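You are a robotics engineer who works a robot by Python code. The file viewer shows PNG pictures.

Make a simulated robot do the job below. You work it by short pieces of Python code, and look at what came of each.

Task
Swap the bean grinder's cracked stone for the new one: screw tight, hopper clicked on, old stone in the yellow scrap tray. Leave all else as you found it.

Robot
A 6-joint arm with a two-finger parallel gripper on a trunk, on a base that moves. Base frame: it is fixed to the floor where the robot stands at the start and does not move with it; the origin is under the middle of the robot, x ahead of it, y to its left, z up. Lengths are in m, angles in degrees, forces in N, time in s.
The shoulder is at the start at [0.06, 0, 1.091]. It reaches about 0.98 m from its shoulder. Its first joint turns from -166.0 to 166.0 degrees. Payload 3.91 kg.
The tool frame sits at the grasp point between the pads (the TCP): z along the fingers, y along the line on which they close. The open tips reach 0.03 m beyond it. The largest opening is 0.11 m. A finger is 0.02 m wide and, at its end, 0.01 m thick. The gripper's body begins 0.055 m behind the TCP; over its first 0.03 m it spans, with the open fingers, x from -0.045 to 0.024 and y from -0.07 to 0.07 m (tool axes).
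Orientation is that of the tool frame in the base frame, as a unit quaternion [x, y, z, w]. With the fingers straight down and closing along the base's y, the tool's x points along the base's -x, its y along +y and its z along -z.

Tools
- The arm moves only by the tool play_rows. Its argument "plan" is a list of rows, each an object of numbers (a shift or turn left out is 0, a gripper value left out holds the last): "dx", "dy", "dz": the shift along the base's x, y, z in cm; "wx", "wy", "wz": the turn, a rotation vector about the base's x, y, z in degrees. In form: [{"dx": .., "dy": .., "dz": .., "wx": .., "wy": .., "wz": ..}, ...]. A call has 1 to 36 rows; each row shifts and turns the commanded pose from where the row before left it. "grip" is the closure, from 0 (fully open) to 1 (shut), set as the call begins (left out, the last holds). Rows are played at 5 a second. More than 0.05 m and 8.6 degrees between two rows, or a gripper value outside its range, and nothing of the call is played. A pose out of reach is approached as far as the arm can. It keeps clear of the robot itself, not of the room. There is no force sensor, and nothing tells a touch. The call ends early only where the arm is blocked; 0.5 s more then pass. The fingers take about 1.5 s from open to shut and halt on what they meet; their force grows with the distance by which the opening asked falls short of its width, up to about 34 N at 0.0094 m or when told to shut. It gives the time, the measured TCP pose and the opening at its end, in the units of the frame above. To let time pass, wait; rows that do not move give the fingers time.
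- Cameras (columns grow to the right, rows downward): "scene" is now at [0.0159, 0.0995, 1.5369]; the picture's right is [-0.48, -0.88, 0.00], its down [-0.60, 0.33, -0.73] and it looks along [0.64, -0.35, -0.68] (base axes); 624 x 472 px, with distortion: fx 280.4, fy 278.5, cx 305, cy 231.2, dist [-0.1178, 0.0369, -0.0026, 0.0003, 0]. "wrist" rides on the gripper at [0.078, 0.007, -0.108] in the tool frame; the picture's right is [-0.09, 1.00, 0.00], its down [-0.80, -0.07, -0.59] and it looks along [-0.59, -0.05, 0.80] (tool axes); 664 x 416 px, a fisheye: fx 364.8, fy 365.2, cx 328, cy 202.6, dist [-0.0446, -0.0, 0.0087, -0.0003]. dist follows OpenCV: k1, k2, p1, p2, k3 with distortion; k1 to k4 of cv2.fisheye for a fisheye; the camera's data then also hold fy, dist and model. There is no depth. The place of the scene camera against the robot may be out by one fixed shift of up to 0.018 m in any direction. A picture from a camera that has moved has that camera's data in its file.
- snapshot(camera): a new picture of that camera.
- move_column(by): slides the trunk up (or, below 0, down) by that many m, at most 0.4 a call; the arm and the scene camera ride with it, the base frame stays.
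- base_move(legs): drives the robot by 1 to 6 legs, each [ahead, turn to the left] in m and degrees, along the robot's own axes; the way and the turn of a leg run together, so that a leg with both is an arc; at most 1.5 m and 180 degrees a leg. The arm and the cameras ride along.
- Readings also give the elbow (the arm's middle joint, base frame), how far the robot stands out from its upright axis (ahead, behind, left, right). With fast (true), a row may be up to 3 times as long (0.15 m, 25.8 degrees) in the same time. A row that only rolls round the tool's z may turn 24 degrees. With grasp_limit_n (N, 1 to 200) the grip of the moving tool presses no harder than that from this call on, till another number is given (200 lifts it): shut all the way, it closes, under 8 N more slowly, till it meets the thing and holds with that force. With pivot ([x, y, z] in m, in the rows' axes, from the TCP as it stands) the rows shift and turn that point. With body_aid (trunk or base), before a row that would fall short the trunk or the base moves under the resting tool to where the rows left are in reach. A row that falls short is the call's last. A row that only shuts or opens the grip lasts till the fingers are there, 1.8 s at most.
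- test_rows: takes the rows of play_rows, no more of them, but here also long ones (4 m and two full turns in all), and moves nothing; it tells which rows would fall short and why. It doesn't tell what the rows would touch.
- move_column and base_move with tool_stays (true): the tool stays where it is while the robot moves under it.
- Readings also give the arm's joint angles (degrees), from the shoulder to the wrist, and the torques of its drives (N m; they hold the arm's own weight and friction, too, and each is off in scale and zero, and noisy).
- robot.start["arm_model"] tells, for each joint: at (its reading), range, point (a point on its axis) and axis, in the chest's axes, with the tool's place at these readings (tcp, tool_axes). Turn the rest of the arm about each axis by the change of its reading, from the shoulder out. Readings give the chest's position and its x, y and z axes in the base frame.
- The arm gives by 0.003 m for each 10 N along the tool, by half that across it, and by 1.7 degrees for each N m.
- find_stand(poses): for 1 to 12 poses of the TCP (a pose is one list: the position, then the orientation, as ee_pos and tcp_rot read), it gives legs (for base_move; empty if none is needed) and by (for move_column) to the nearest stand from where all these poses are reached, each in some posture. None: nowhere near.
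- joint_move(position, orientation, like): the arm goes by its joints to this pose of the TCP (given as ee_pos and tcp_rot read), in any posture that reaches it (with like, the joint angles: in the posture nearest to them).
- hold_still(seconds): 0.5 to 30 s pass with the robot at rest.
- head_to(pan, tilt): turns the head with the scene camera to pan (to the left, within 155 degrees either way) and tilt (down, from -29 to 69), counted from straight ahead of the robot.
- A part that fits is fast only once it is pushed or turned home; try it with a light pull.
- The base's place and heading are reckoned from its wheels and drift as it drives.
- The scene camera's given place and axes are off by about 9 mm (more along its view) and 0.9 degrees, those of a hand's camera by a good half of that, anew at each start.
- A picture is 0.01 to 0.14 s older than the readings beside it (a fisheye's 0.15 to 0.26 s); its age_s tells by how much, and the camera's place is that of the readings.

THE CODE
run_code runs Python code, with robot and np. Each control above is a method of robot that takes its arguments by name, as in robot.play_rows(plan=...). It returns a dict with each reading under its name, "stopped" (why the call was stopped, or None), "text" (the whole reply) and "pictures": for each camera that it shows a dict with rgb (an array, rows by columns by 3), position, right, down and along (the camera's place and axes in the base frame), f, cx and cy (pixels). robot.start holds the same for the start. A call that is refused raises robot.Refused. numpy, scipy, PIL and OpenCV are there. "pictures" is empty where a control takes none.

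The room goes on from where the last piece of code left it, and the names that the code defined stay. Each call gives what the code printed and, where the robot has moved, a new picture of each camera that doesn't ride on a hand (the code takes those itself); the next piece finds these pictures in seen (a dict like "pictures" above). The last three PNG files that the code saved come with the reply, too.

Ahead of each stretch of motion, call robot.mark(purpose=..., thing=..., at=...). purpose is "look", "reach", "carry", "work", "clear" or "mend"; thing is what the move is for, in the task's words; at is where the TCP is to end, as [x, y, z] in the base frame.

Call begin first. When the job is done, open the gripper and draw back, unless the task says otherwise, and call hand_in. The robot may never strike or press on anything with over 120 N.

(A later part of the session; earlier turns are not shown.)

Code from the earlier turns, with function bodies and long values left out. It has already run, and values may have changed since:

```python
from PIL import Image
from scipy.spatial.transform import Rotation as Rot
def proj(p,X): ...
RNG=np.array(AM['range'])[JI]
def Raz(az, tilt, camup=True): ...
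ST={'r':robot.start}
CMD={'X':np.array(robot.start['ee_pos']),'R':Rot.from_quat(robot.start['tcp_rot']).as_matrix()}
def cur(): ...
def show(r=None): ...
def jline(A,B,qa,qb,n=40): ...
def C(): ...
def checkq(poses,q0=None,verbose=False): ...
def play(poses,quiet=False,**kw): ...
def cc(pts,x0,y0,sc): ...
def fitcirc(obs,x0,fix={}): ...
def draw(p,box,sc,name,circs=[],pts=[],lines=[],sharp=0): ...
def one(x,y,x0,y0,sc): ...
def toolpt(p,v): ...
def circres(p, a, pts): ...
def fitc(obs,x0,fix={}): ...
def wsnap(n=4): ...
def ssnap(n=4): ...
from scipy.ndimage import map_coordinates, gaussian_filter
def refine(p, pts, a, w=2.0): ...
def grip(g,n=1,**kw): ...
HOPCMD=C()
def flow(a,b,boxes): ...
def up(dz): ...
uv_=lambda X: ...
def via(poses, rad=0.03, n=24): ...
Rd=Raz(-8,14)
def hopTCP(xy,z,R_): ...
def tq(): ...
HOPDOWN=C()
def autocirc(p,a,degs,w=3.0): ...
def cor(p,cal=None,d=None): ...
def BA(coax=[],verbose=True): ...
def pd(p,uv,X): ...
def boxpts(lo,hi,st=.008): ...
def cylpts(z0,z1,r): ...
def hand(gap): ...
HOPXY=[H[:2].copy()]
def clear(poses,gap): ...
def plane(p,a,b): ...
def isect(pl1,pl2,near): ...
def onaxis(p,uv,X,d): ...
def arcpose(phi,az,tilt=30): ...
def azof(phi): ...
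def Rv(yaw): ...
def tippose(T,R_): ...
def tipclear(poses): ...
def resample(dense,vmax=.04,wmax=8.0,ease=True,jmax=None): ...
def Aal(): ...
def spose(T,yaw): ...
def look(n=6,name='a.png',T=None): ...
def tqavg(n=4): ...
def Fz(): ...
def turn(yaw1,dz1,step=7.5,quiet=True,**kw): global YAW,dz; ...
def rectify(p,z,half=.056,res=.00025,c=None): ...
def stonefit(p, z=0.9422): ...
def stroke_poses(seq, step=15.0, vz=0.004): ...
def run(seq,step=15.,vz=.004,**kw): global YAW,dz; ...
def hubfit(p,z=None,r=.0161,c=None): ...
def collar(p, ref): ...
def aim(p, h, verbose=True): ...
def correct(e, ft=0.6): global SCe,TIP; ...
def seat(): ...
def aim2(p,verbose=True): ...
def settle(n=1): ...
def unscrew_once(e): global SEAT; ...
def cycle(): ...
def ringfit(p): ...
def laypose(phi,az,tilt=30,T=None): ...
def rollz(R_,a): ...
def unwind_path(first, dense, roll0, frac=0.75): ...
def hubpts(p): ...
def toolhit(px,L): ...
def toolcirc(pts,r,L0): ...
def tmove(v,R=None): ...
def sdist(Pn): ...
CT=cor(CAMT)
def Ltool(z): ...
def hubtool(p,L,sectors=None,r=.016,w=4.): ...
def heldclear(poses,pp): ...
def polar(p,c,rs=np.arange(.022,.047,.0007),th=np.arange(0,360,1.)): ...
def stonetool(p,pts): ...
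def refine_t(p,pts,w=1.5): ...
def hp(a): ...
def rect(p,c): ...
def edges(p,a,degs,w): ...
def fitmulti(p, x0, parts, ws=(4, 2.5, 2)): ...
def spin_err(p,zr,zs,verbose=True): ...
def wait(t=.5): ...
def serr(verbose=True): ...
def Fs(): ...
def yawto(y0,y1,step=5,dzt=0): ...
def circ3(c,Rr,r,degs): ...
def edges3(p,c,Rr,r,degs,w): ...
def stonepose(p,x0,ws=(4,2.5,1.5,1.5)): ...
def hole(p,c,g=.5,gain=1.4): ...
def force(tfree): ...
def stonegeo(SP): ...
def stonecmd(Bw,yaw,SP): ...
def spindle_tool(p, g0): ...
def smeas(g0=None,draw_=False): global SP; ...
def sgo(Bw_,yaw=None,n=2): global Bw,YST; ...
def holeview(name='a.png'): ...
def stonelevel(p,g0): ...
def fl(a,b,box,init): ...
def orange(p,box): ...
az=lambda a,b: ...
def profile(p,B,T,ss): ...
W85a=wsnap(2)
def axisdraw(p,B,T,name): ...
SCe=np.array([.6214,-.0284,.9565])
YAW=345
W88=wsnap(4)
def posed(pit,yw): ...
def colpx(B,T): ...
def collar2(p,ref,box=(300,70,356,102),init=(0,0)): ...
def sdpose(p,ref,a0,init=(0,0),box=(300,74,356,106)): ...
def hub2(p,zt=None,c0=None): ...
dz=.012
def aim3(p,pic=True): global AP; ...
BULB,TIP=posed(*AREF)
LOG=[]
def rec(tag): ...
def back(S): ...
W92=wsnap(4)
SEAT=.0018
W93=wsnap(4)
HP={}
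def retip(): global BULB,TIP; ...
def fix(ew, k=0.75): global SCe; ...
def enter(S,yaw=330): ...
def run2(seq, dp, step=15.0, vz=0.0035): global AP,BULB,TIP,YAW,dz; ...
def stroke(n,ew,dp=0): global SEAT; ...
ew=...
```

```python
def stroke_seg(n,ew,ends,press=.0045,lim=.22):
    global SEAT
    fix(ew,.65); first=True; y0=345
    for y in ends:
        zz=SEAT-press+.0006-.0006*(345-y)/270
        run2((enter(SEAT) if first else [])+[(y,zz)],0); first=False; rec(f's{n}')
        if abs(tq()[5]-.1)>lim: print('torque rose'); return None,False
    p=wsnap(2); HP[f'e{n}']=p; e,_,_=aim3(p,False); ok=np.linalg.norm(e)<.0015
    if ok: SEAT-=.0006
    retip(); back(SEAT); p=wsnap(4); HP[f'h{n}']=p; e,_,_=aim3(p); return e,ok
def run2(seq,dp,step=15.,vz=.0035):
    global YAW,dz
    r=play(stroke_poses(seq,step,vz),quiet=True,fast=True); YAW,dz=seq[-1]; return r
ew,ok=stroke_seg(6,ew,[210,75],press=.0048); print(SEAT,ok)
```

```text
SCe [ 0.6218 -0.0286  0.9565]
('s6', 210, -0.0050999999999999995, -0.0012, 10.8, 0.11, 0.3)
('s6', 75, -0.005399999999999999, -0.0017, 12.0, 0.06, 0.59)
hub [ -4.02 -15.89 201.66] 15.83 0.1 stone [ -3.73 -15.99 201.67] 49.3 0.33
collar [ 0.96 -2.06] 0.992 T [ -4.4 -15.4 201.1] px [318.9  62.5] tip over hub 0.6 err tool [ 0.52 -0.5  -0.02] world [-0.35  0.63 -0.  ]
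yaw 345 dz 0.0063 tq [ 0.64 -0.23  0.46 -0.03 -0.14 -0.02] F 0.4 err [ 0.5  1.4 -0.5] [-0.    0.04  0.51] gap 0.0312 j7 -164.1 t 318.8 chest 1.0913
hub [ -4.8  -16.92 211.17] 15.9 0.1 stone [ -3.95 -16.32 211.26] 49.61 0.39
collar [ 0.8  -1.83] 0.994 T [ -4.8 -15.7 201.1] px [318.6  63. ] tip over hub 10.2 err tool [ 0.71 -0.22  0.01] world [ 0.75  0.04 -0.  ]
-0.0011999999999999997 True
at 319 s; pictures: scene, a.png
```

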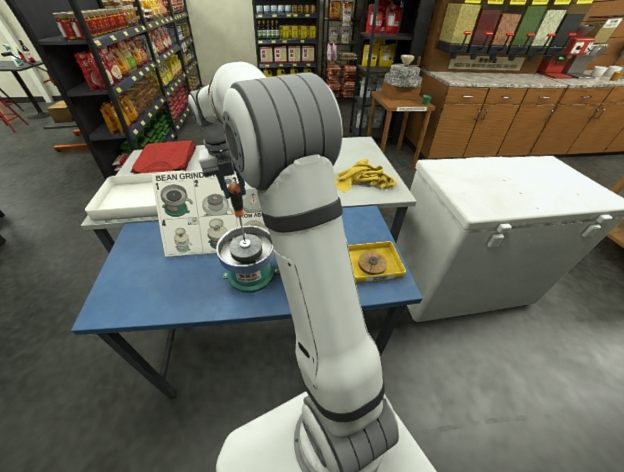

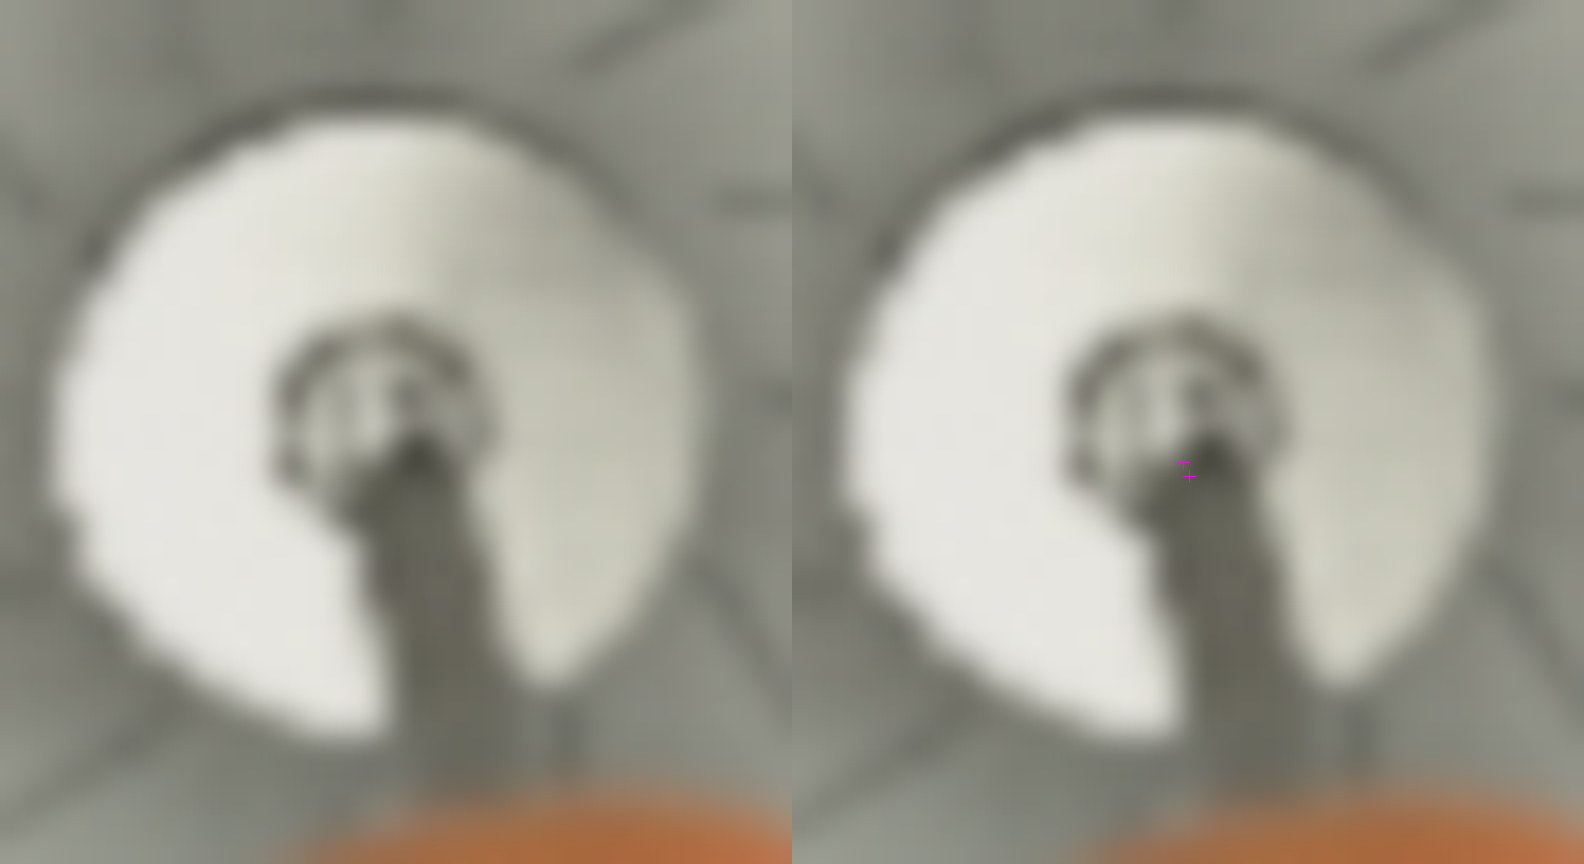

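```python
ew,ok=stroke_seg(7,ew,[255,165,75],press=.005,lim=.18); print(SEAT,ok)
```

```text
SCe [ 0.622  -0.0282  0.9565]
('s7', 255, -0.0058, -0.0021, 9.3, 0.1, 0.37)
('s7', 165, -0.006, -0.003, 9.1, 0.39, 0.84)
torque rose
-0.0011999999999999997 False
at 323 s; pictures: scene
```

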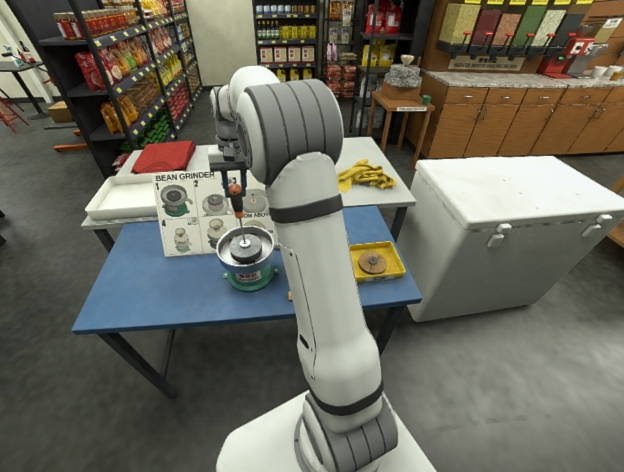

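```python
show(); wait(.5); show()
W94=wsnap(4); _=aim3(W94)
Image.fromarray(np.hstack([HP['e6']['rgb'][0:230,240:420],W94['rgb'][0:230,240:420]])).resize((1440,920),Image.LANCZOS).save('b.png')
def grooves(p):
    x,y,a=hub2(p); Rr=p['Rt'].T; g=p['rgb'].astype(float).mean(2); th=np.arange(0,360,.5); out=[]
    for r in (.03,.036,.042):
        uv=proj(CT,circ3(y+a*.01,Rr,r,th)); v=map_coordinates(g,[uv[:,1],uv[:,0]],order=1); from scipy.ndimage import median_filter
        v=np.clip(median_filter(v,25,mode='wrap')-v,0,25); ok=(uv[:,1]>2)&(uv[:,1]<80); 
        z=sum((v*ok*np.exp(1j*k*np.radians(th))).sum() for k in (12,)); out.append(round(np.degrees(np.angle(z))/12,2))
    return out
for p in (W88,HP['h6'],HP['e6'],W94): print(grooves(p))
```

```text
t 322.7 stop None X [ 0.6259 -0.0309  1.1552] err mm [-0.2  0.7  3. ] rot err [-0.36 -0.24  0.84] gap 0.0312 
  q [4.9, 25.9, 0.0, 81.6, 5.3, 74.2, 7.7] tq [-1.02, -16.46, 0.31, -5.17, 0.54, -0.02, 0.39] chest z 1.0915
t 323.2 stop None X [ 0.626  -0.0308  1.1552] err mm [-0.1  0.8  3. ] rot err [-0.48 -0.23  0.84] gap 0.0312 
  q [4.9, 25.9, 0.0, 81.5, 5.3, 74.3, 7.8] tq [-0.87, -17.01, 0.35, -4.98, 0.63, -0.14, 0.37] chest z 1.0916
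hub [ -2.91 -15.42 200.75] 16.01 0.13 stone [ -2.44 -15.77 200.74] 48.97 0.23
collar [ 0.65 -2.15] 0.987 T [ -4.2 -15.9 201.1] px [318.3  62.3] tip over hub -0.4 err tool [1.41 0.33 0.09] world [-1.28  0.67  0.  ]
hub [ -5.59 -21.37 211.96] 15.99 0.66 stone [ -9.2 -21.8 211.9] 49.94 0.9
[np.float64(3.0), np.float64(0.82), np.float64(9.58)]
hub [ -9.5  -18.66 204.61] 15.31 1.32 stone [ -6.95 -17.4  204.84] 49.31 0.51
[np.float64(0.82), np.float64(-3.79), np.float64(-5.5)]
hub [ -6.27 -24.62 200.44] 15.18 1.22 stone [ -6.74 -25.74 200.32] 50.05 0.68
[np.float64(13.55), np.float64(10.94), np.float64(9.58)]
hub [ -2.91 -15.42 200.75] 16.01 0.13 stone [ -2.44 -15.77 200.74] 48.97 0.23
[np.float64(-1.09), np.float64(-4.45), np.float64(-6.75)]
at 323 s; pictures: scene, a.png, b.png
```

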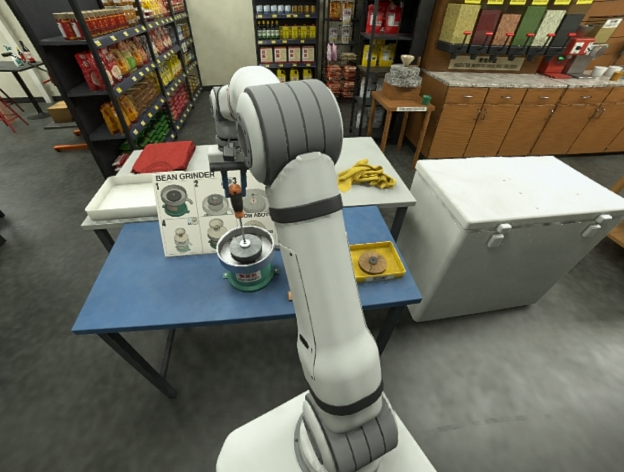

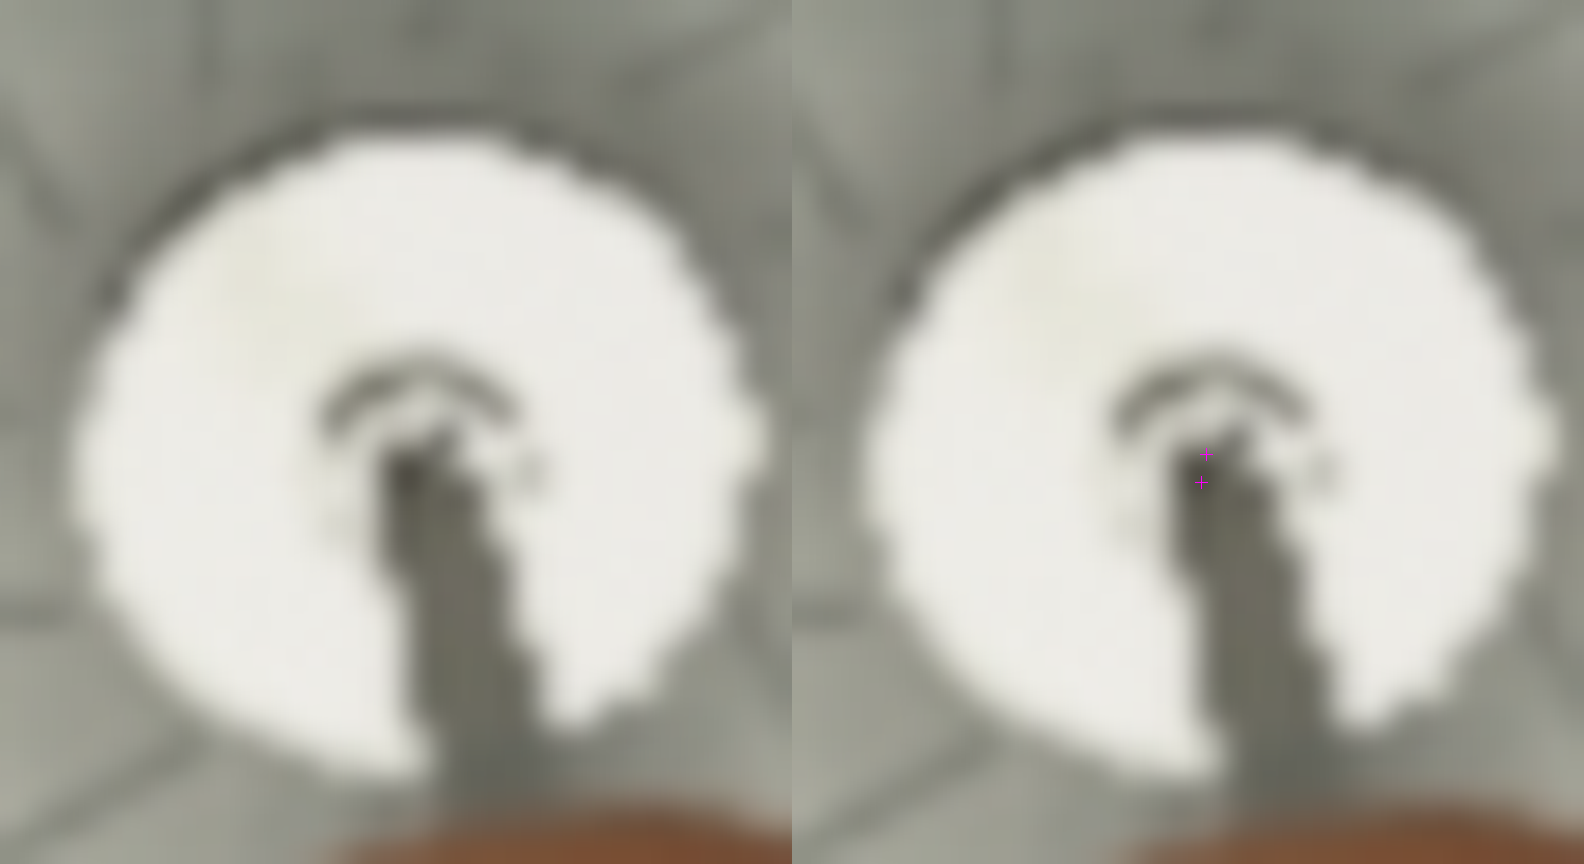

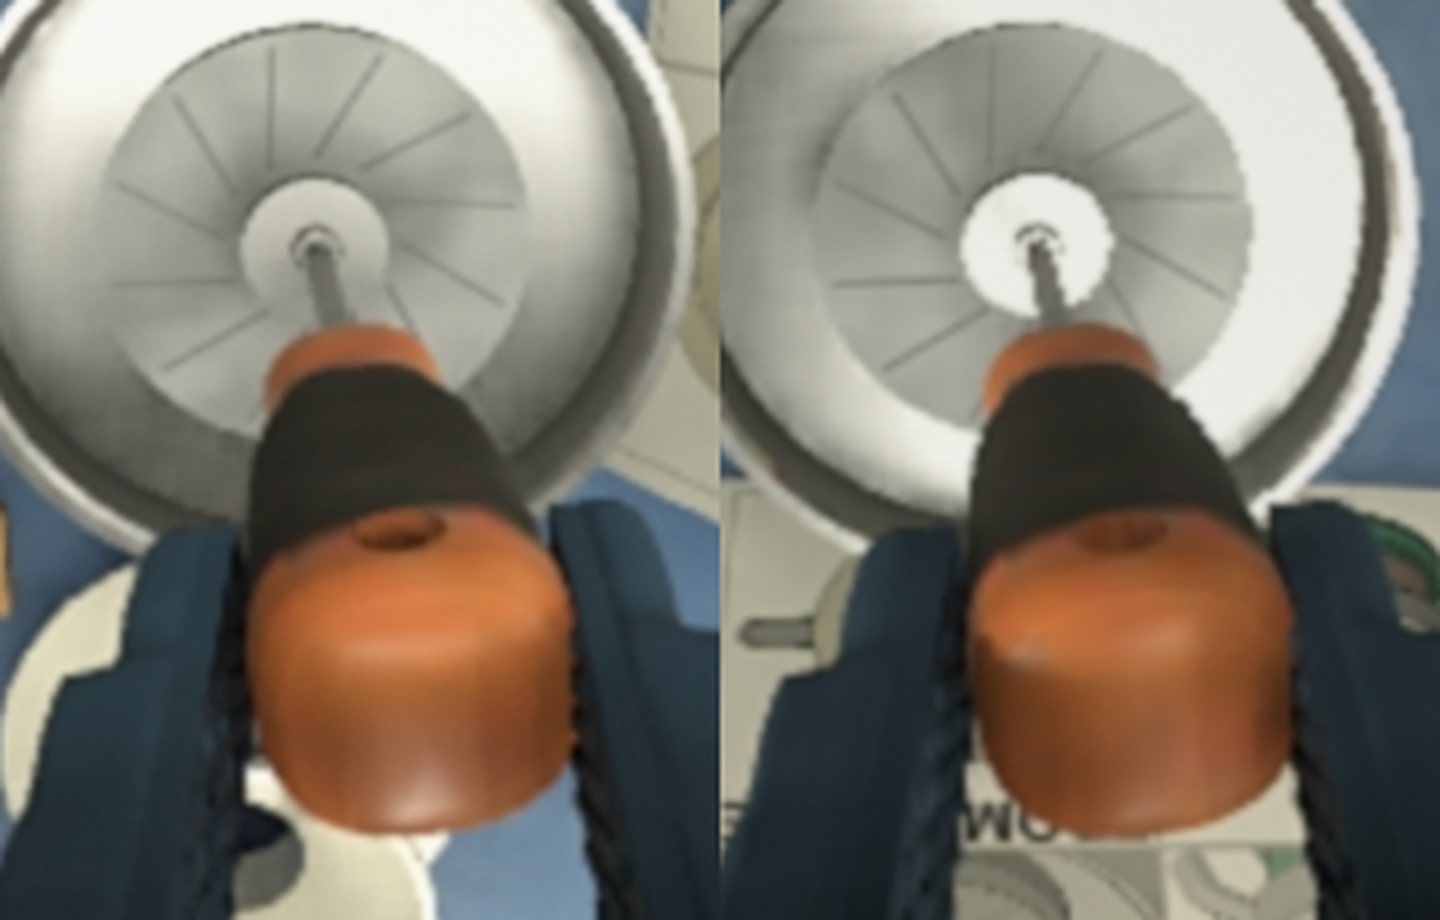

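```python
run2([(165,-.0095)],0,vz=.002); rec('t')
for y in (157,149,141):
    run2([(y,-.0097)],0,step=8); rec('t')
    if tq()[5]-.1>.8: break
wait(.5); show()
W95=wsnap(4); _=aim3(W95)
Image.fromarray(np.hstack([W94['rgb'][0:230,240:420],W95['rgb'][0:230,240:420]])).resize((1440,920),Image.LANCZOS).save('b.png'); print(grooves(W95))
```

```text
('t', 165, -0.0095, -0.003, 17.8, 0.37, 0.72)
('t', 157, -0.0097, -0.0034, 18.1, 0.53, 0.92)
('t', 149, -0.0097, -0.0034, 17.6, 0.63, 1.42)
('t', 141, -0.0097, -0.002, 17.6, 0.67, 1.49)
t 326.3 stop None X [ 0.6233 -0.0326  1.1562] err mm [-1.1  0.4  7.7] rot err [-0.32 -0.33  1.39] gap 0.0312 
  q [5.2, 24.4, 0.0, 84.0, 5.7, 71.0, 30.5] tq [-0.79, -11.51, 0.31, -2.06, 0.71, -0.24, 0.67] chest z 1.0913
hub [ -2.71 -15.44 199.4 ] 15.8 0.13 stone [ -2.3  -15.91 199.37] 48.76 0.28
collar [ 0.82 -2.06] 0.993 T [ -4.4 -15.6 201.1] px [318.6  62.5] tip over hub -1.8 err tool [ 1.73 -0.11  0.06] world [-1.44  0.96  0.  ]
hub [ -2.71 -15.44 199.4 ] 15.8 0.13 stone [ -2.3  -15.91 199.37] 48.76 0.28
[np.float64(-1.94), np.float64(-4.99), np.float64(-7.35)]
at 326 s; pictures: scene, a.png, b.png
```

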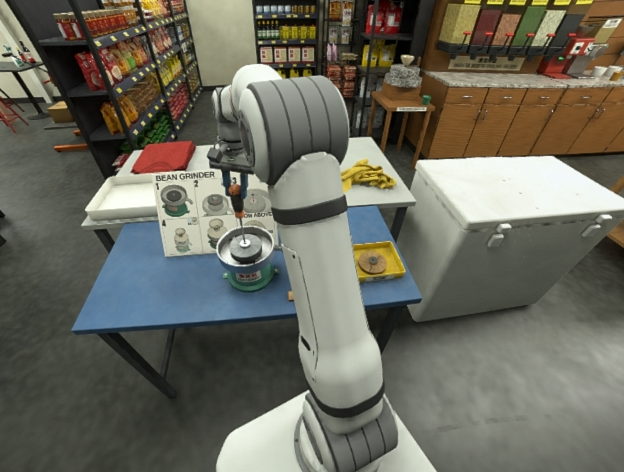

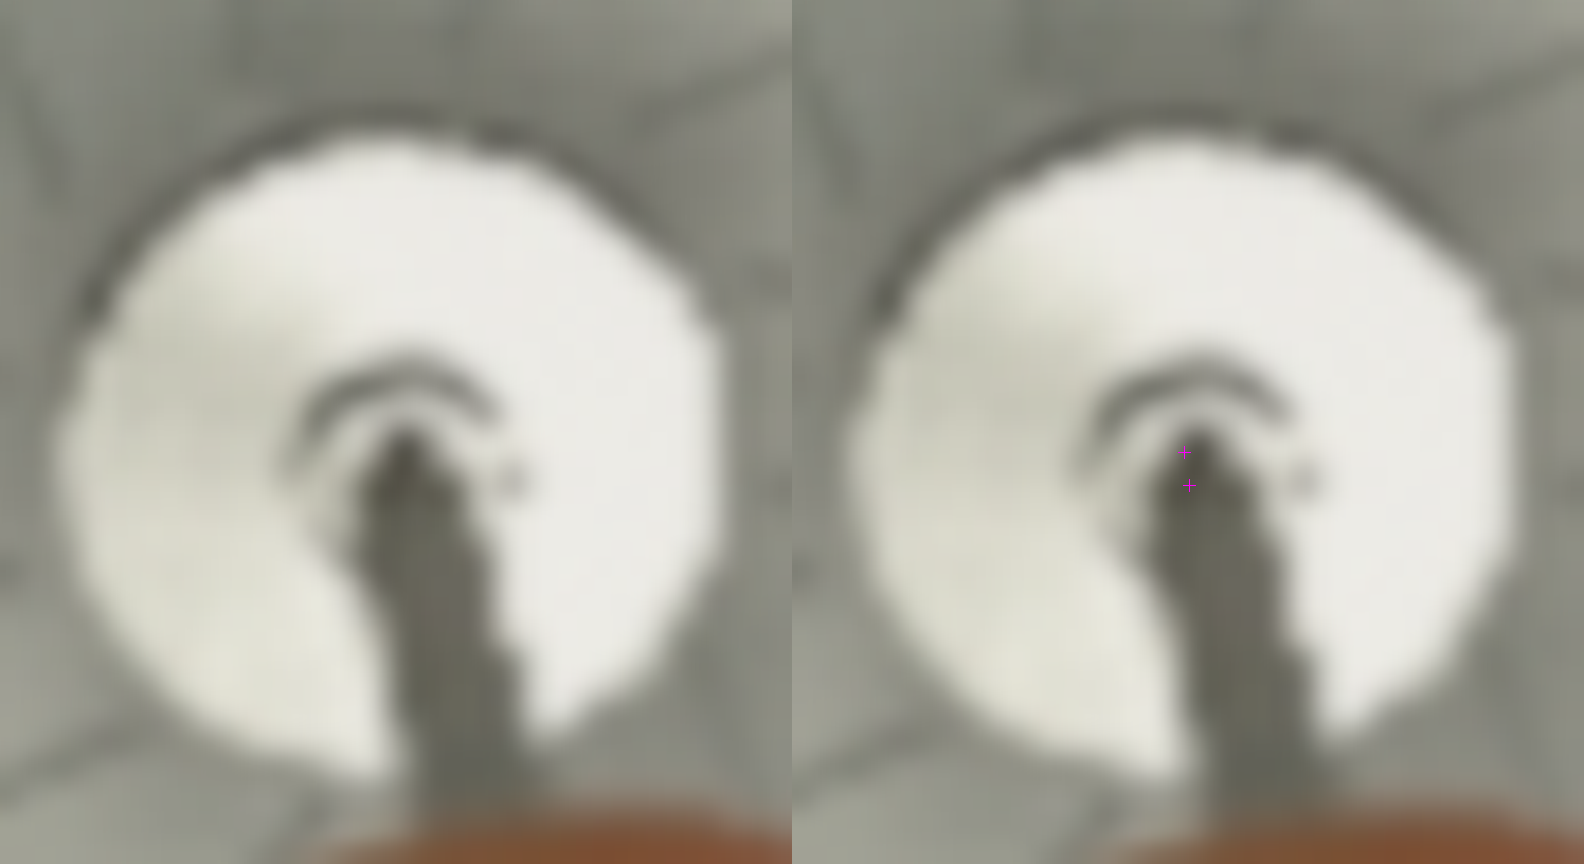

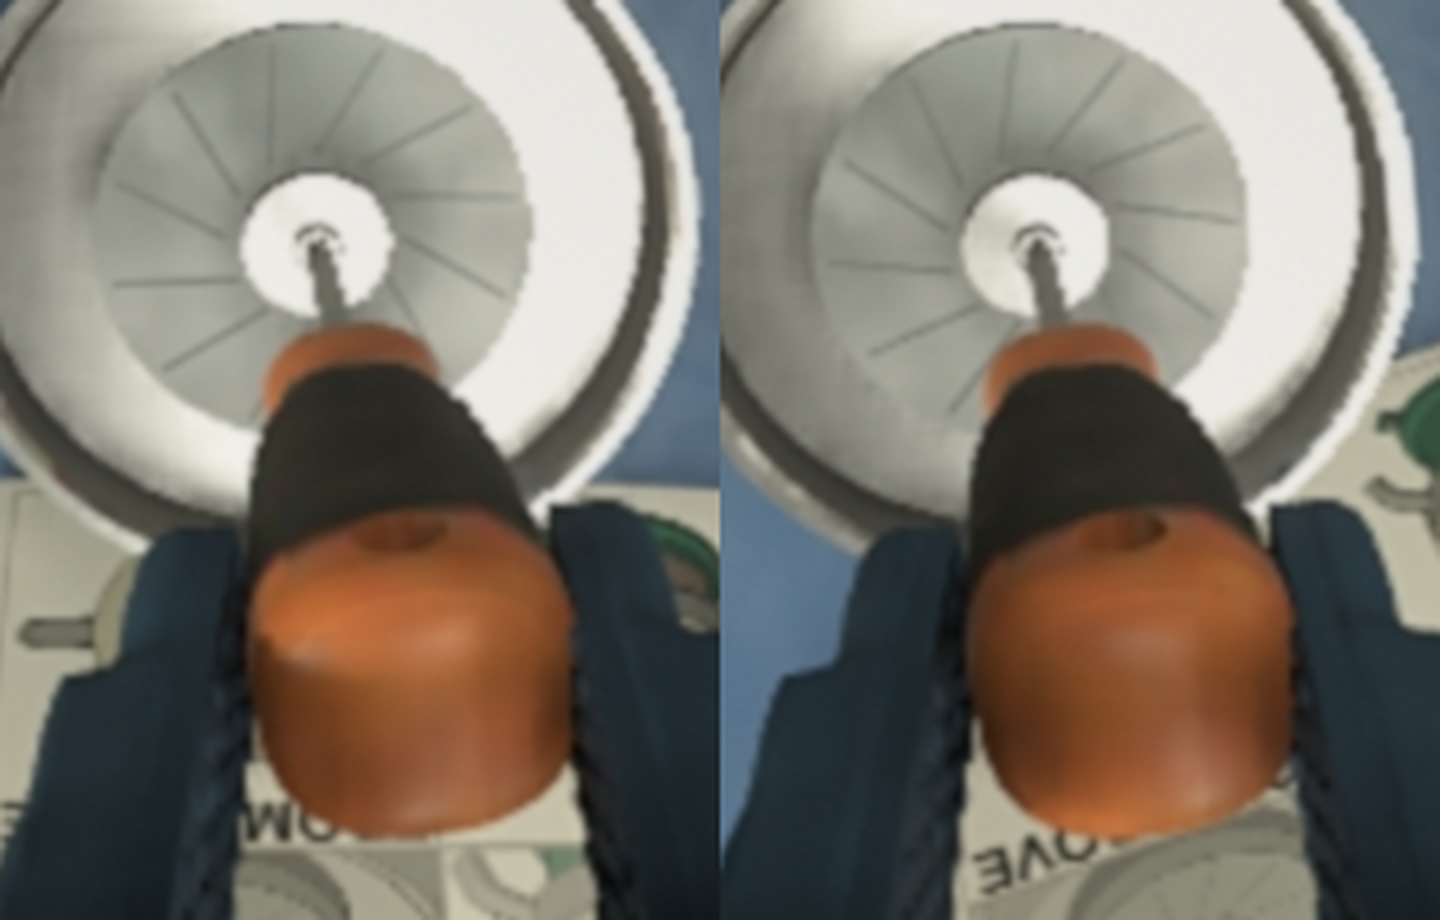

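```python
run2([(141,-.0125)],0,vz=.002); rec('t')
for y in (135,129):
    run2([(y,-.0125)],0,step=8); rec('t')
    if tq()[5]-.1>.85: break
wait(.5); show()
W96=wsnap(4); _=aim3(W96)
Image.fromarray(np.hstack([W95['rgb'][0:230,240:420],W96['rgb'][0:230,240:420]])).resize((1440,920),Image.LANCZOS).save('b.png'); print(grooves(W96))
flow(W95,W96,{'hole':(322,120,360,148)})
```

```text
('t', 141, -0.0125, -0.002, 21.5, 0.66, 1.5)
('t', 135, -0.0125, -0.0026, 21.4, 0.76, 1.76)
('t', 129, -0.0125, -0.0031, 21.6, 0.82, 1.75)
t 328.6 stop None X [ 0.6221 -0.0321  1.1551] err mm [-1.3  1.3  9.4] rot err [-0.41 -0.24  1.49] gap 0.0314 
  q [5.2, 23.8, 0.0, 85.0, 5.5, 69.5, 42.5] tq [-0.69, -9.14, 0.35, -1.09, 0.64, -0.37, 0.75] chest z 1.0913
hub [ -1.95 -15.16 197.49] 15.61 0.12 stone [ -1.68 -15.59 197.46] 48.61 0.26
collar [ 1.08 -2.37] 0.993 T [ -3.9 -15.1 201.2] px [319.1  61.9] tip over hub -3.7 err tool [ 1.86 -0.48  0.03] world [-1.57  1.11 -0.  ]
hub [ -1.95 -15.16 197.49] 15.61 0.12 stone [ -1.68 -15.59 197.46] 48.61 0.26
[np.float64(-1.71), np.float64(-4.89), np.float64(-7.16)]
hole [-1.49 -0.02] 0.994
at 329 s; pictures: scene, a.png, b.png
```

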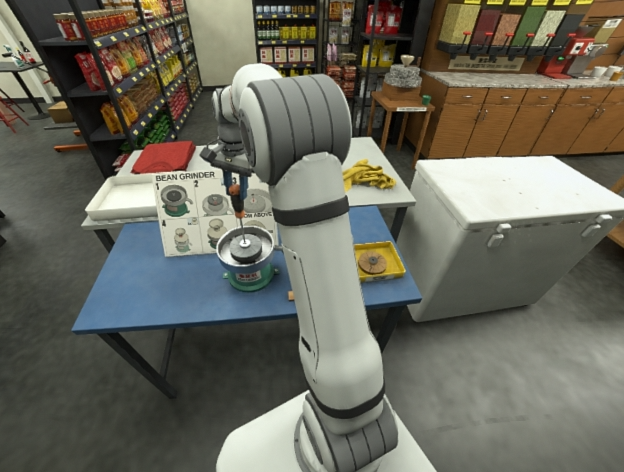

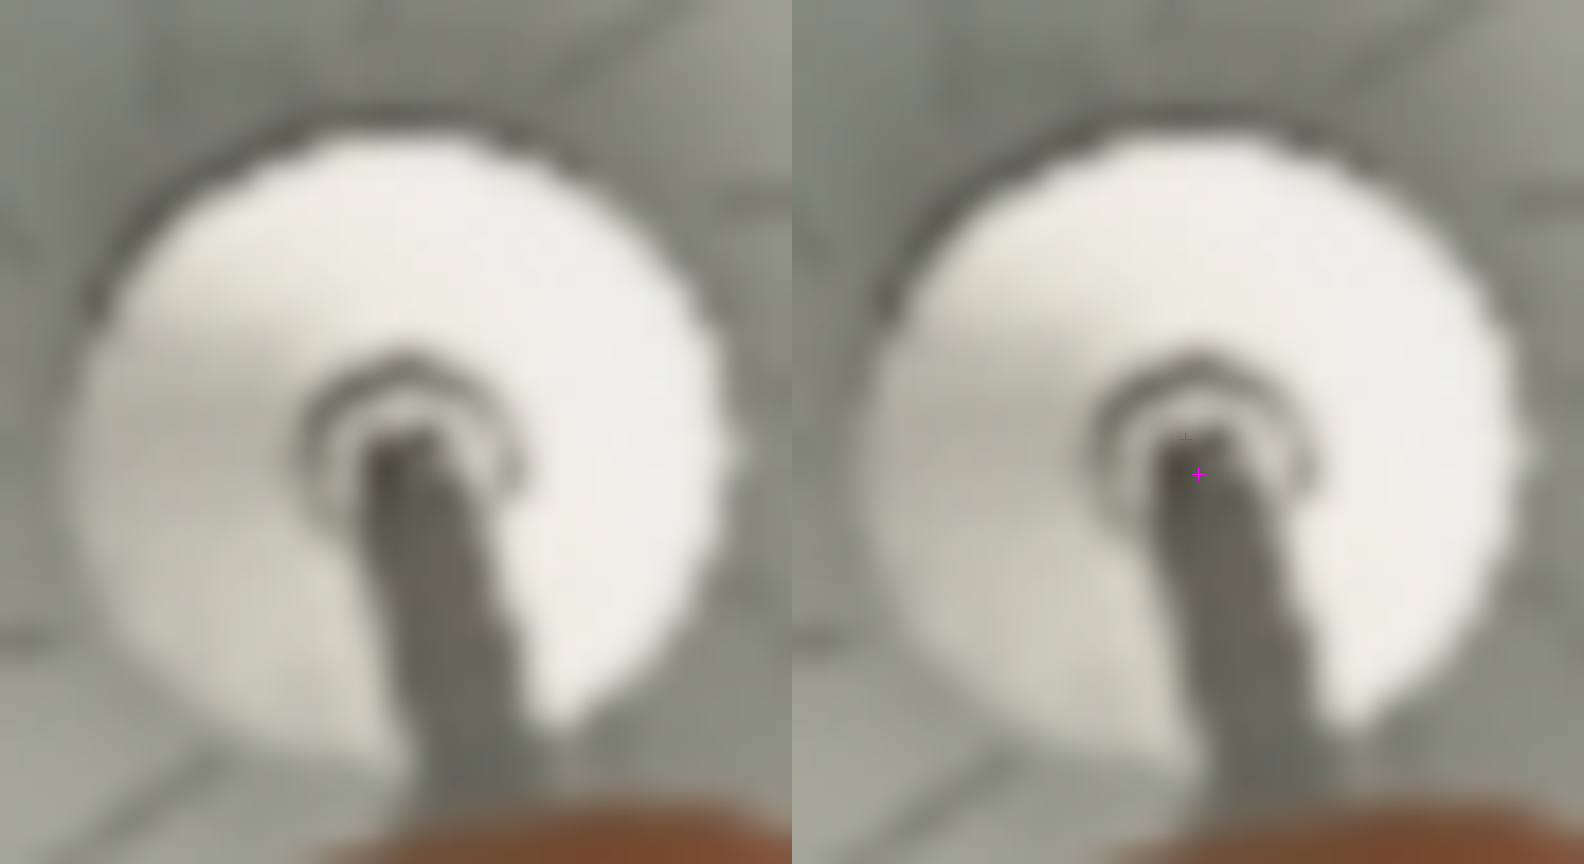

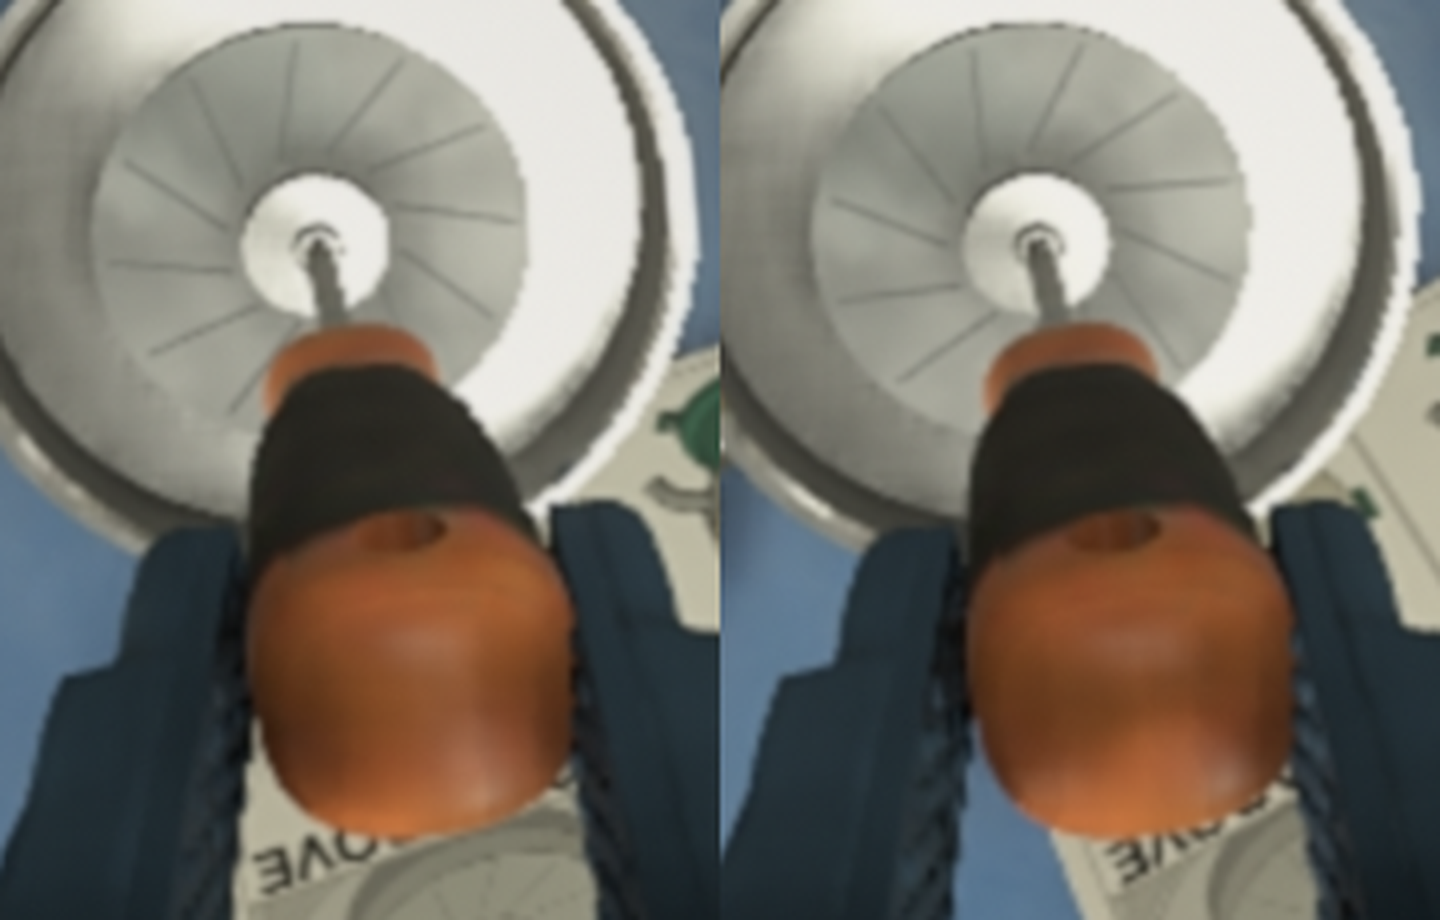

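```python
retip(); print(TIP,BULB)
azL=56.5; dL=Raz(azL,0)[:,2]; lL=np.array([-dL[1],dL[0],0]); BL=np.array([.5615,.157,.817]); RL=Raz(azL,30)
GL=BL+dL*.006-RL[:,2]*.02; GL[2]=.8288
pv=np.array([0,0,.022]); Lsd=.178; Tp=GL+RL@pv+Raz(azL,4.4)[:,2]*Lsd
def arcL(f):
    a=azL-3.5*np.clip((f-4.4)/12,0,1); return arcpose(f,a)
U1=spose(SCe+[0,0,-.002],130.5); U2=spose(SCe+[0,0,.045],128)
top=arcL(35)
dense=via([U1,U2,tippose([.635,.09,1.02],Raz(75,78)),tippose([.660,.29,.885],Raz(55,40)),top],[.03,.08,.04],n=40)+[arcL(f) for f in np.linspace(35,7,40)][1:]
n1=len(dense)-39
P1=resample(dense[:n1+3],vmax=.04,wmax=8,jmax=12); P2=resample(dense[n1+2:],vmax=.012,wmax=3)
P=[U1]+P1+P2; Q=checkq(P); clear(P,.032); tipclear(P1)
for (X,R),q in zip(P,Q): print(np.round(X,3),np.round(X+R@TIP,3),np.round(q))
```

```text
[-0.0039 -0.0151  0.2012] [0.0042 0.001  0.013 ]
n 30 joint margin 18.4 ik err 0.0 max step [ 0.9  5.3  8.2 11.8  9.3 11.7] end [ -0.5  52.2 125.  123.3  58.4   2.7]
{'table': (0.0142, 'fing', 29), 'grinder': (0.0122, 'palm', 29), 'hopper': (0.1747, 'wrist', 29), 'card': (0.1909, 'palm', 29), 'spout': (0.1227, 'wrist', 29)}
tool {'table': (0.0087, 19), 'grinder': (0.0223, 0), 'hopper': (0.1803, 0), 'card': (0.182, 0), 'spout': (0.0866, 0)}
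[ 0.623 -0.033  1.156] [ 0.622 -0.028  0.954] [ 5. 24. 85.  6. 70. 42.]
[ 0.623 -0.033  1.17 ] [ 0.622 -0.028  0.968] [ 5. 23. 83.  5. 72. 43.]
[ 0.624 -0.029  1.192] [ 0.622 -0.023  0.99 ] [ 5. 23. 80.  6. 75. 48.]
[ 0.626 -0.018  1.204] [ 0.622 -0.007  1.002] [ 4. 23. 78.  6. 77. 56.]
[ 0.629 -0.006  1.208] [0.623 0.01  1.007] [ 3. 23. 77.  7. 78. 65.]
[0.631 0.006 1.21 ] [0.624 0.028 1.01 ] [ 2. 24. 77.  8. 78. 73.]
[0.633 0.019 1.211] [0.626 0.047 1.011] [ 1. 24. 76. 10. 78. 82.]
[0.634 0.033 1.208] [0.629 0.069 1.009] [ 1. 24. 77. 12. 76. 90.]
[0.633 0.049 1.198] [0.632 0.096 1.002] [ 0. 23. 80. 15. 73. 96.]
[0.629 0.067 1.18 ] [0.637 0.128 0.988] [ -1.  22.  86.  19.  66. 100.]
[0.621 0.086 1.149] [0.642 0.165 0.965] [-1. 20. 94. 27. 57. 99.]
[0.612 0.104 1.116] [0.646 0.2   0.942] [ -1.  20. 102.  38.  48.  93.]
[0.605 0.119 1.089] [0.65  0.227 0.924] [ -2.  20. 109.  49.  42.  84.]
[0.599 0.13  1.067] [0.653 0.247 0.912] [ -2.  21. 113.  61.  38.  74.]
[0.594 0.14  1.049] [0.656 0.263 0.901] [ -3.  22. 116.  73.  36.  64.]
[0.589 0.149 1.03 ] [0.658 0.278 0.891] [ -3.  24. 119.  85.  36.  54.]
[0.584 0.157 1.01 ] [0.659 0.291 0.878] [ -4.  26. 122.  97.  37.  43.]
[0.578 0.165 0.983] [0.659 0.303 0.86 ] [ -4.  29. 125. 108.  40.  31.]
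[0.571 0.173 0.948] [0.658 0.316 0.835] [ -5.  35. 127. 119.  46.  19.]
[0.566 0.178 0.924] [0.656 0.324 0.818] [ -5.  39. 128. 125.  51.  13.]
[0.562 0.177 0.912] [0.654 0.323 0.808] [ -5.  41. 128. 126.  53.  10.]
[0.561 0.175 0.908] [0.653 0.322 0.804] [ -5.  41. 128. 126.  53.  10.]
[0.559 0.172 0.902] [0.65  0.319 0.798] [ -4.  42. 128. 127.  54.   9.]
[0.555 0.168 0.891] [0.647 0.314 0.787] [ -4.  44. 129. 127.  55.   7.]
[0.553 0.164 0.881] [0.644 0.311 0.777] [ -3.  45. 129. 127.  56.   6.]
[0.55  0.161 0.87 ] [0.642 0.308 0.766] [ -3.  47. 129. 128.  57.   4.]
[0.55  0.157 0.859] [0.64  0.305 0.755] [ -2.  49. 128. 127.  58.   3.]
[0.552 0.153 0.848] [0.639 0.302 0.744] [ -1.  50. 126. 125.  58.   3.]
[0.553 0.151 0.841] [0.638 0.301 0.737] [ -1.  52. 126. 124.  58.   3.]
[0.554 0.15  0.837] [0.638 0.301 0.733] [ -0.  52. 125. 123.  58.   3.]
at 329 s; pictures: none, as the robot has not moved
```

```python
BL=np.array([.5605,.162,.817]); GL=BL+dL*.006-RL[:,2]*.02; GL[2]=.8288; Tp=GL+RL@pv+Raz(azL,4.4)[:,2]*Lsd
U0=spose(SCe+[0,0,-.007],130.2); top=arcL(36)
dense=via([U1,U2,tippose([.635,.09,1.02],Raz(75,78)),tippose([.660,.295,.89],Raz(55,40)),top],[.03,.08,.04],n=40)
P1=resample(dense,vmax=.04,wmax=8,jmax=12); P2=resample([arcL(f) for f in np.linspace(36,7,40)],vmax=.012,wmax=3)
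P=[U0,U1]+P1+P2; checkq(P); clear(P,.032); tipclear(P1)
robot.mark(purpose='carry',thing='screwdriver',at=list(GL))
r=play(P+[P[-1]]*2)
W97=wsnap(4); S97=ssnap(2)
Image.fromarray(np.hstack([W85a['rgb'][:260,200:480],W97['rgb'][:260,200:480]])).resize((1120,520),Image.LANCZOS).save('a.png')
flow(W85a,W97,{'collar':(305,22,365,68),'bulb':(302,145,385,222)})
```

```text
n 32 joint margin 18.3 ik err 0.0 max step [ 0.9  4.9  8.2 11.7  9.1 11.7] end [ -1.2  52.1 125.2 124.1  58.5   2.6]
{'table': (0.0142, 'fing', 31), 'grinder': (0.0164, 'palm', 31), 'hopper': (0.1794, 'wrist', 31), 'card': (0.1933, 'palm', 31), 'spout': (0.1266, 'wrist', 31)}
tool {'table': (0.0168, 19), 'grinder': (0.0222, 0), 'hopper': (0.1803, 0), 'card': (0.1819, 0), 'spout': (0.0866, 0)}
t 335.5 stop None X [0.5534 0.1562 0.835 ] err mm [ 0.9  1.5 -1.8] rot err [ 0.05 -0.3   0.22] gap 0.0312 
  q [-1.3, 52.4, 0.0, 125.3, 124.4, 58.9, 1.9] tq [-0.5, -22.83, 0.39, -1.39, 0.31, 0.57, 0.15] chest z 1.0916
collar [2.73 1.26] 0.963
bulb [ 2.69 -8.67] 0.93
at 336 s; pictures: scene, a.png
```

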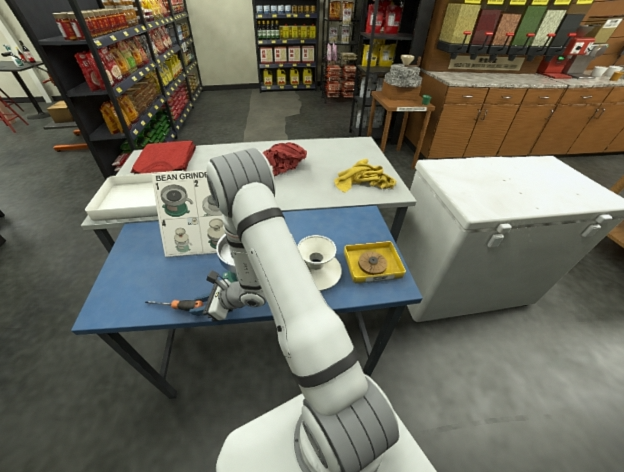

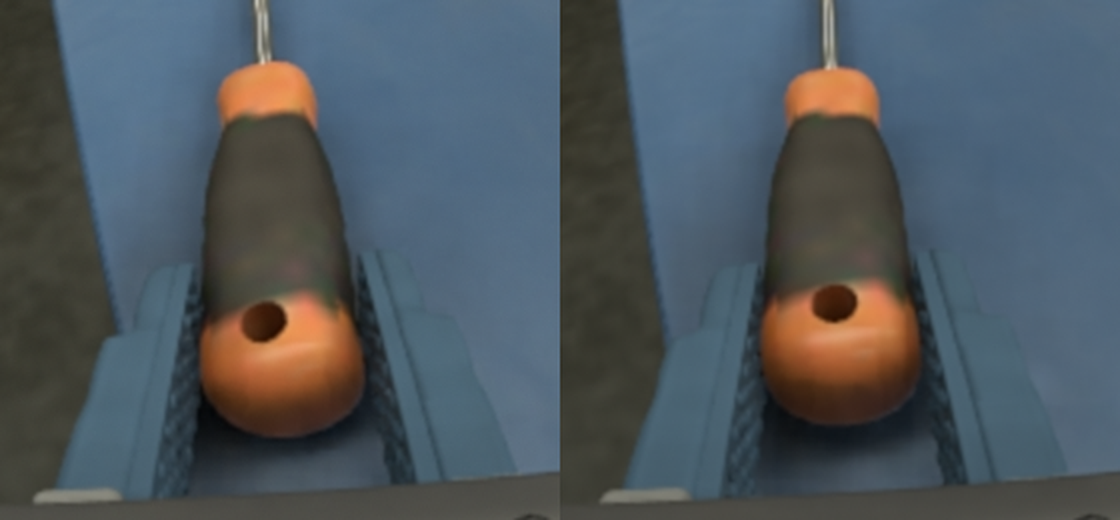

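```python
Tb=tq().copy()
play([arcL(6),arcL(5.2),arcL(4.8),arcL(4.8),arcL(4.8)]); print(tq()-Tb)
W98=wsnap(4)
Image.fromarray(np.hstack([W85a['rgb'][:260,200:480],W98['rgb'][:260,200:480]])).resize((1120,520),Image.LANCZOS).save('a.png')
flow(W85a,W98,{'collar':(305,22,365,68),'bulb':(302,145,385,222)})
```

```text
t 336.6 stop None X [0.5547 0.1542 0.8302] err mm [0.7 1.3 0.2] rot err [ 0.18 -0.6   0.19] gap 0.0312 
  q [-0.9, 53.4, 0.0, 124.4, 123.4, 59.2, 1.7] tq [0.29, -21.17, 0.4, -0.89, 0.33, -0.21, 0.08] chest z 1.0916
[ 0.79  1.66  0.5   0.02 -0.78 -0.07]
collar [ 3.36 -1.58] 0.97
bulb [ 2.71 -7.06] 0.932
at 337 s; pictures: scene, a.png
```

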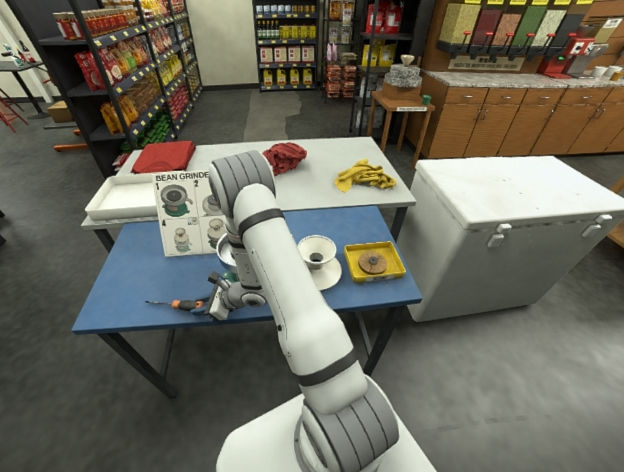

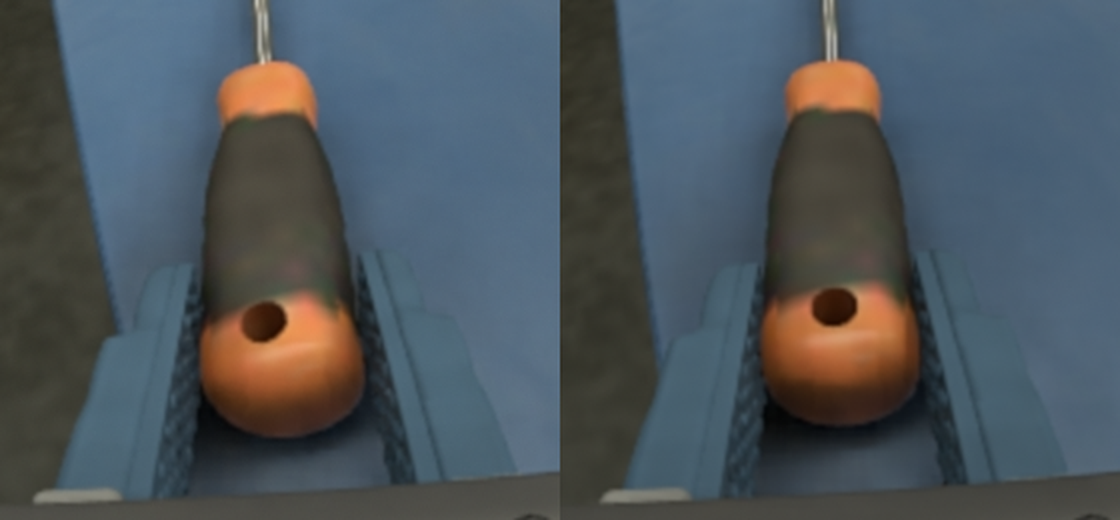

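```python
robot.mark(purpose='clear',thing='screwdriver',at=list(GL+[0,0,.08]))
grip(.5); wait(.5)
W99=wsnap(2); Image.fromarray(W99['rgb'][:260,200:480]).resize((560,520),Image.LANCZOS).save('a.png')
print(HOPDOWN,HOPCMD,Rd[:,2],RNG,HOPXY)
X0,R0=C(); HPRE=(HOPDOWN[0]-Rd[:,2]*.095,Rd)
M1=(X0+dL*.01+lL*.012+[0,0,.055],R0); M2=(np.array([.53,.12,1.0]),Raz(48,25)); M3=(np.array([.47,-.12,.98]),Raz(10,16)); M4=(HPRE[0]-Rd[:,2]*.01+[0,0,.02],Rd)
dense=via([C(),M1,M2,M3,HPRE],[.03,.08,.08],n=40)
P=resample(dense,jmax=12); Q=checkq(P); clear(P,.09)
for (X,R),q in zip(P,Q): print(np.round(X,3),np.round(q))
```

```text
t 337.4 stop None X [0.5533 0.1535 0.8283] err mm [-0.7  0.6 -1.7] rot err [-0.29 -0.27  0.19] gap 0.055 
  q [-0.9, 53.4, 0.0, 124.4, 123.4, 58.7, 1.7] tq [-0.86, -23.25, 0.38, -1.27, 0.14, 0.9, 0.13] chest z 1.0916
(array([ 0.5669, -0.2572,  0.8554]), array([[ 0.2396, -0.1392,  0.9609],
       [-0.0337, -0.9903, -0.135 ],
       [ 0.9703,  0.    , -0.2419]])) (array([ 0.6132, -0.0334,  0.9949]), array([[ 0.1906,  0.6157,  0.7646],
       [ 0.1489, -0.788 ,  0.5974],
       [ 0.9703, -0.    , -0.2419]])) [ 0.9609 -0.135  -0.2419] [[-164.  164.]
 [ -84.  118.]
 [   2.  147.]
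 [-164.  164.]
 [-115.  115.]
 [-172.  172.]] [array([ 0.5804, -0.2591])]
n 17 joint margin -3.1 ik err 0.0 max step [5.2 5.8 3.7 2.5 3.3 3.1] end [ 44.7  53.7 137.9 144.4  85.4  -7. ]
{'table': (0.0201, 'fing', 0), 'grinder': (0.0159, 'palm', 0), 'hopper': (0.0146, 'fing', 14), 'card': (0.1774, 'fing', 0), 'spout': (0.0619, 'fing', 14)}
[0.553 0.156 0.843] [ -1.  51. 126. 123.  58.   3.]
[0.551 0.162 0.867] [ -2.  48. 127. 123.  57.   5.]
[0.546 0.16  0.904] [ -2.  42. 130. 123.  56.   8.]
[0.54  0.146 0.938] [ -0.  36. 134. 123.  56.   9.]
[0.534 0.126 0.97 ] [  2.  31. 137. 123.  57.  11.]
[0.524 0.095 0.989] [  6.  28. 141. 125.  59.  10.]
[0.515 0.059 0.994] [ 11.  27. 144. 128.  61.   7.]
[0.506 0.023 0.992] [ 15.  27. 147. 130.  65.   4.]
[ 0.497 -0.014  0.989] [ 21.  28. 148. 132.  68.   2.]
[ 0.487 -0.051  0.986] [ 26.  30. 150. 133.  71.  -0.]
[ 0.48  -0.087  0.979] [ 31.  32. 150. 134.  74.  -2.]
[ 0.475 -0.122  0.966] [ 35.  35. 149. 136.  77.  -4.]
[ 0.473 -0.155  0.949] [ 39.  40. 148. 138.  80.  -5.]
[ 0.473 -0.186  0.926] [ 41.  45. 145. 140.  82.  -6.]
[ 0.474 -0.215  0.902] [ 43.  49. 142. 142.  84.  -7.]
[ 0.475 -0.234  0.887] [ 44.  52. 139. 144.  85.  -7.]
[ 0.476 -0.244  0.878] [ 45.  54. 138. 144.  85.  -7.]
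at 338 s; pictures: scene, a.png
```

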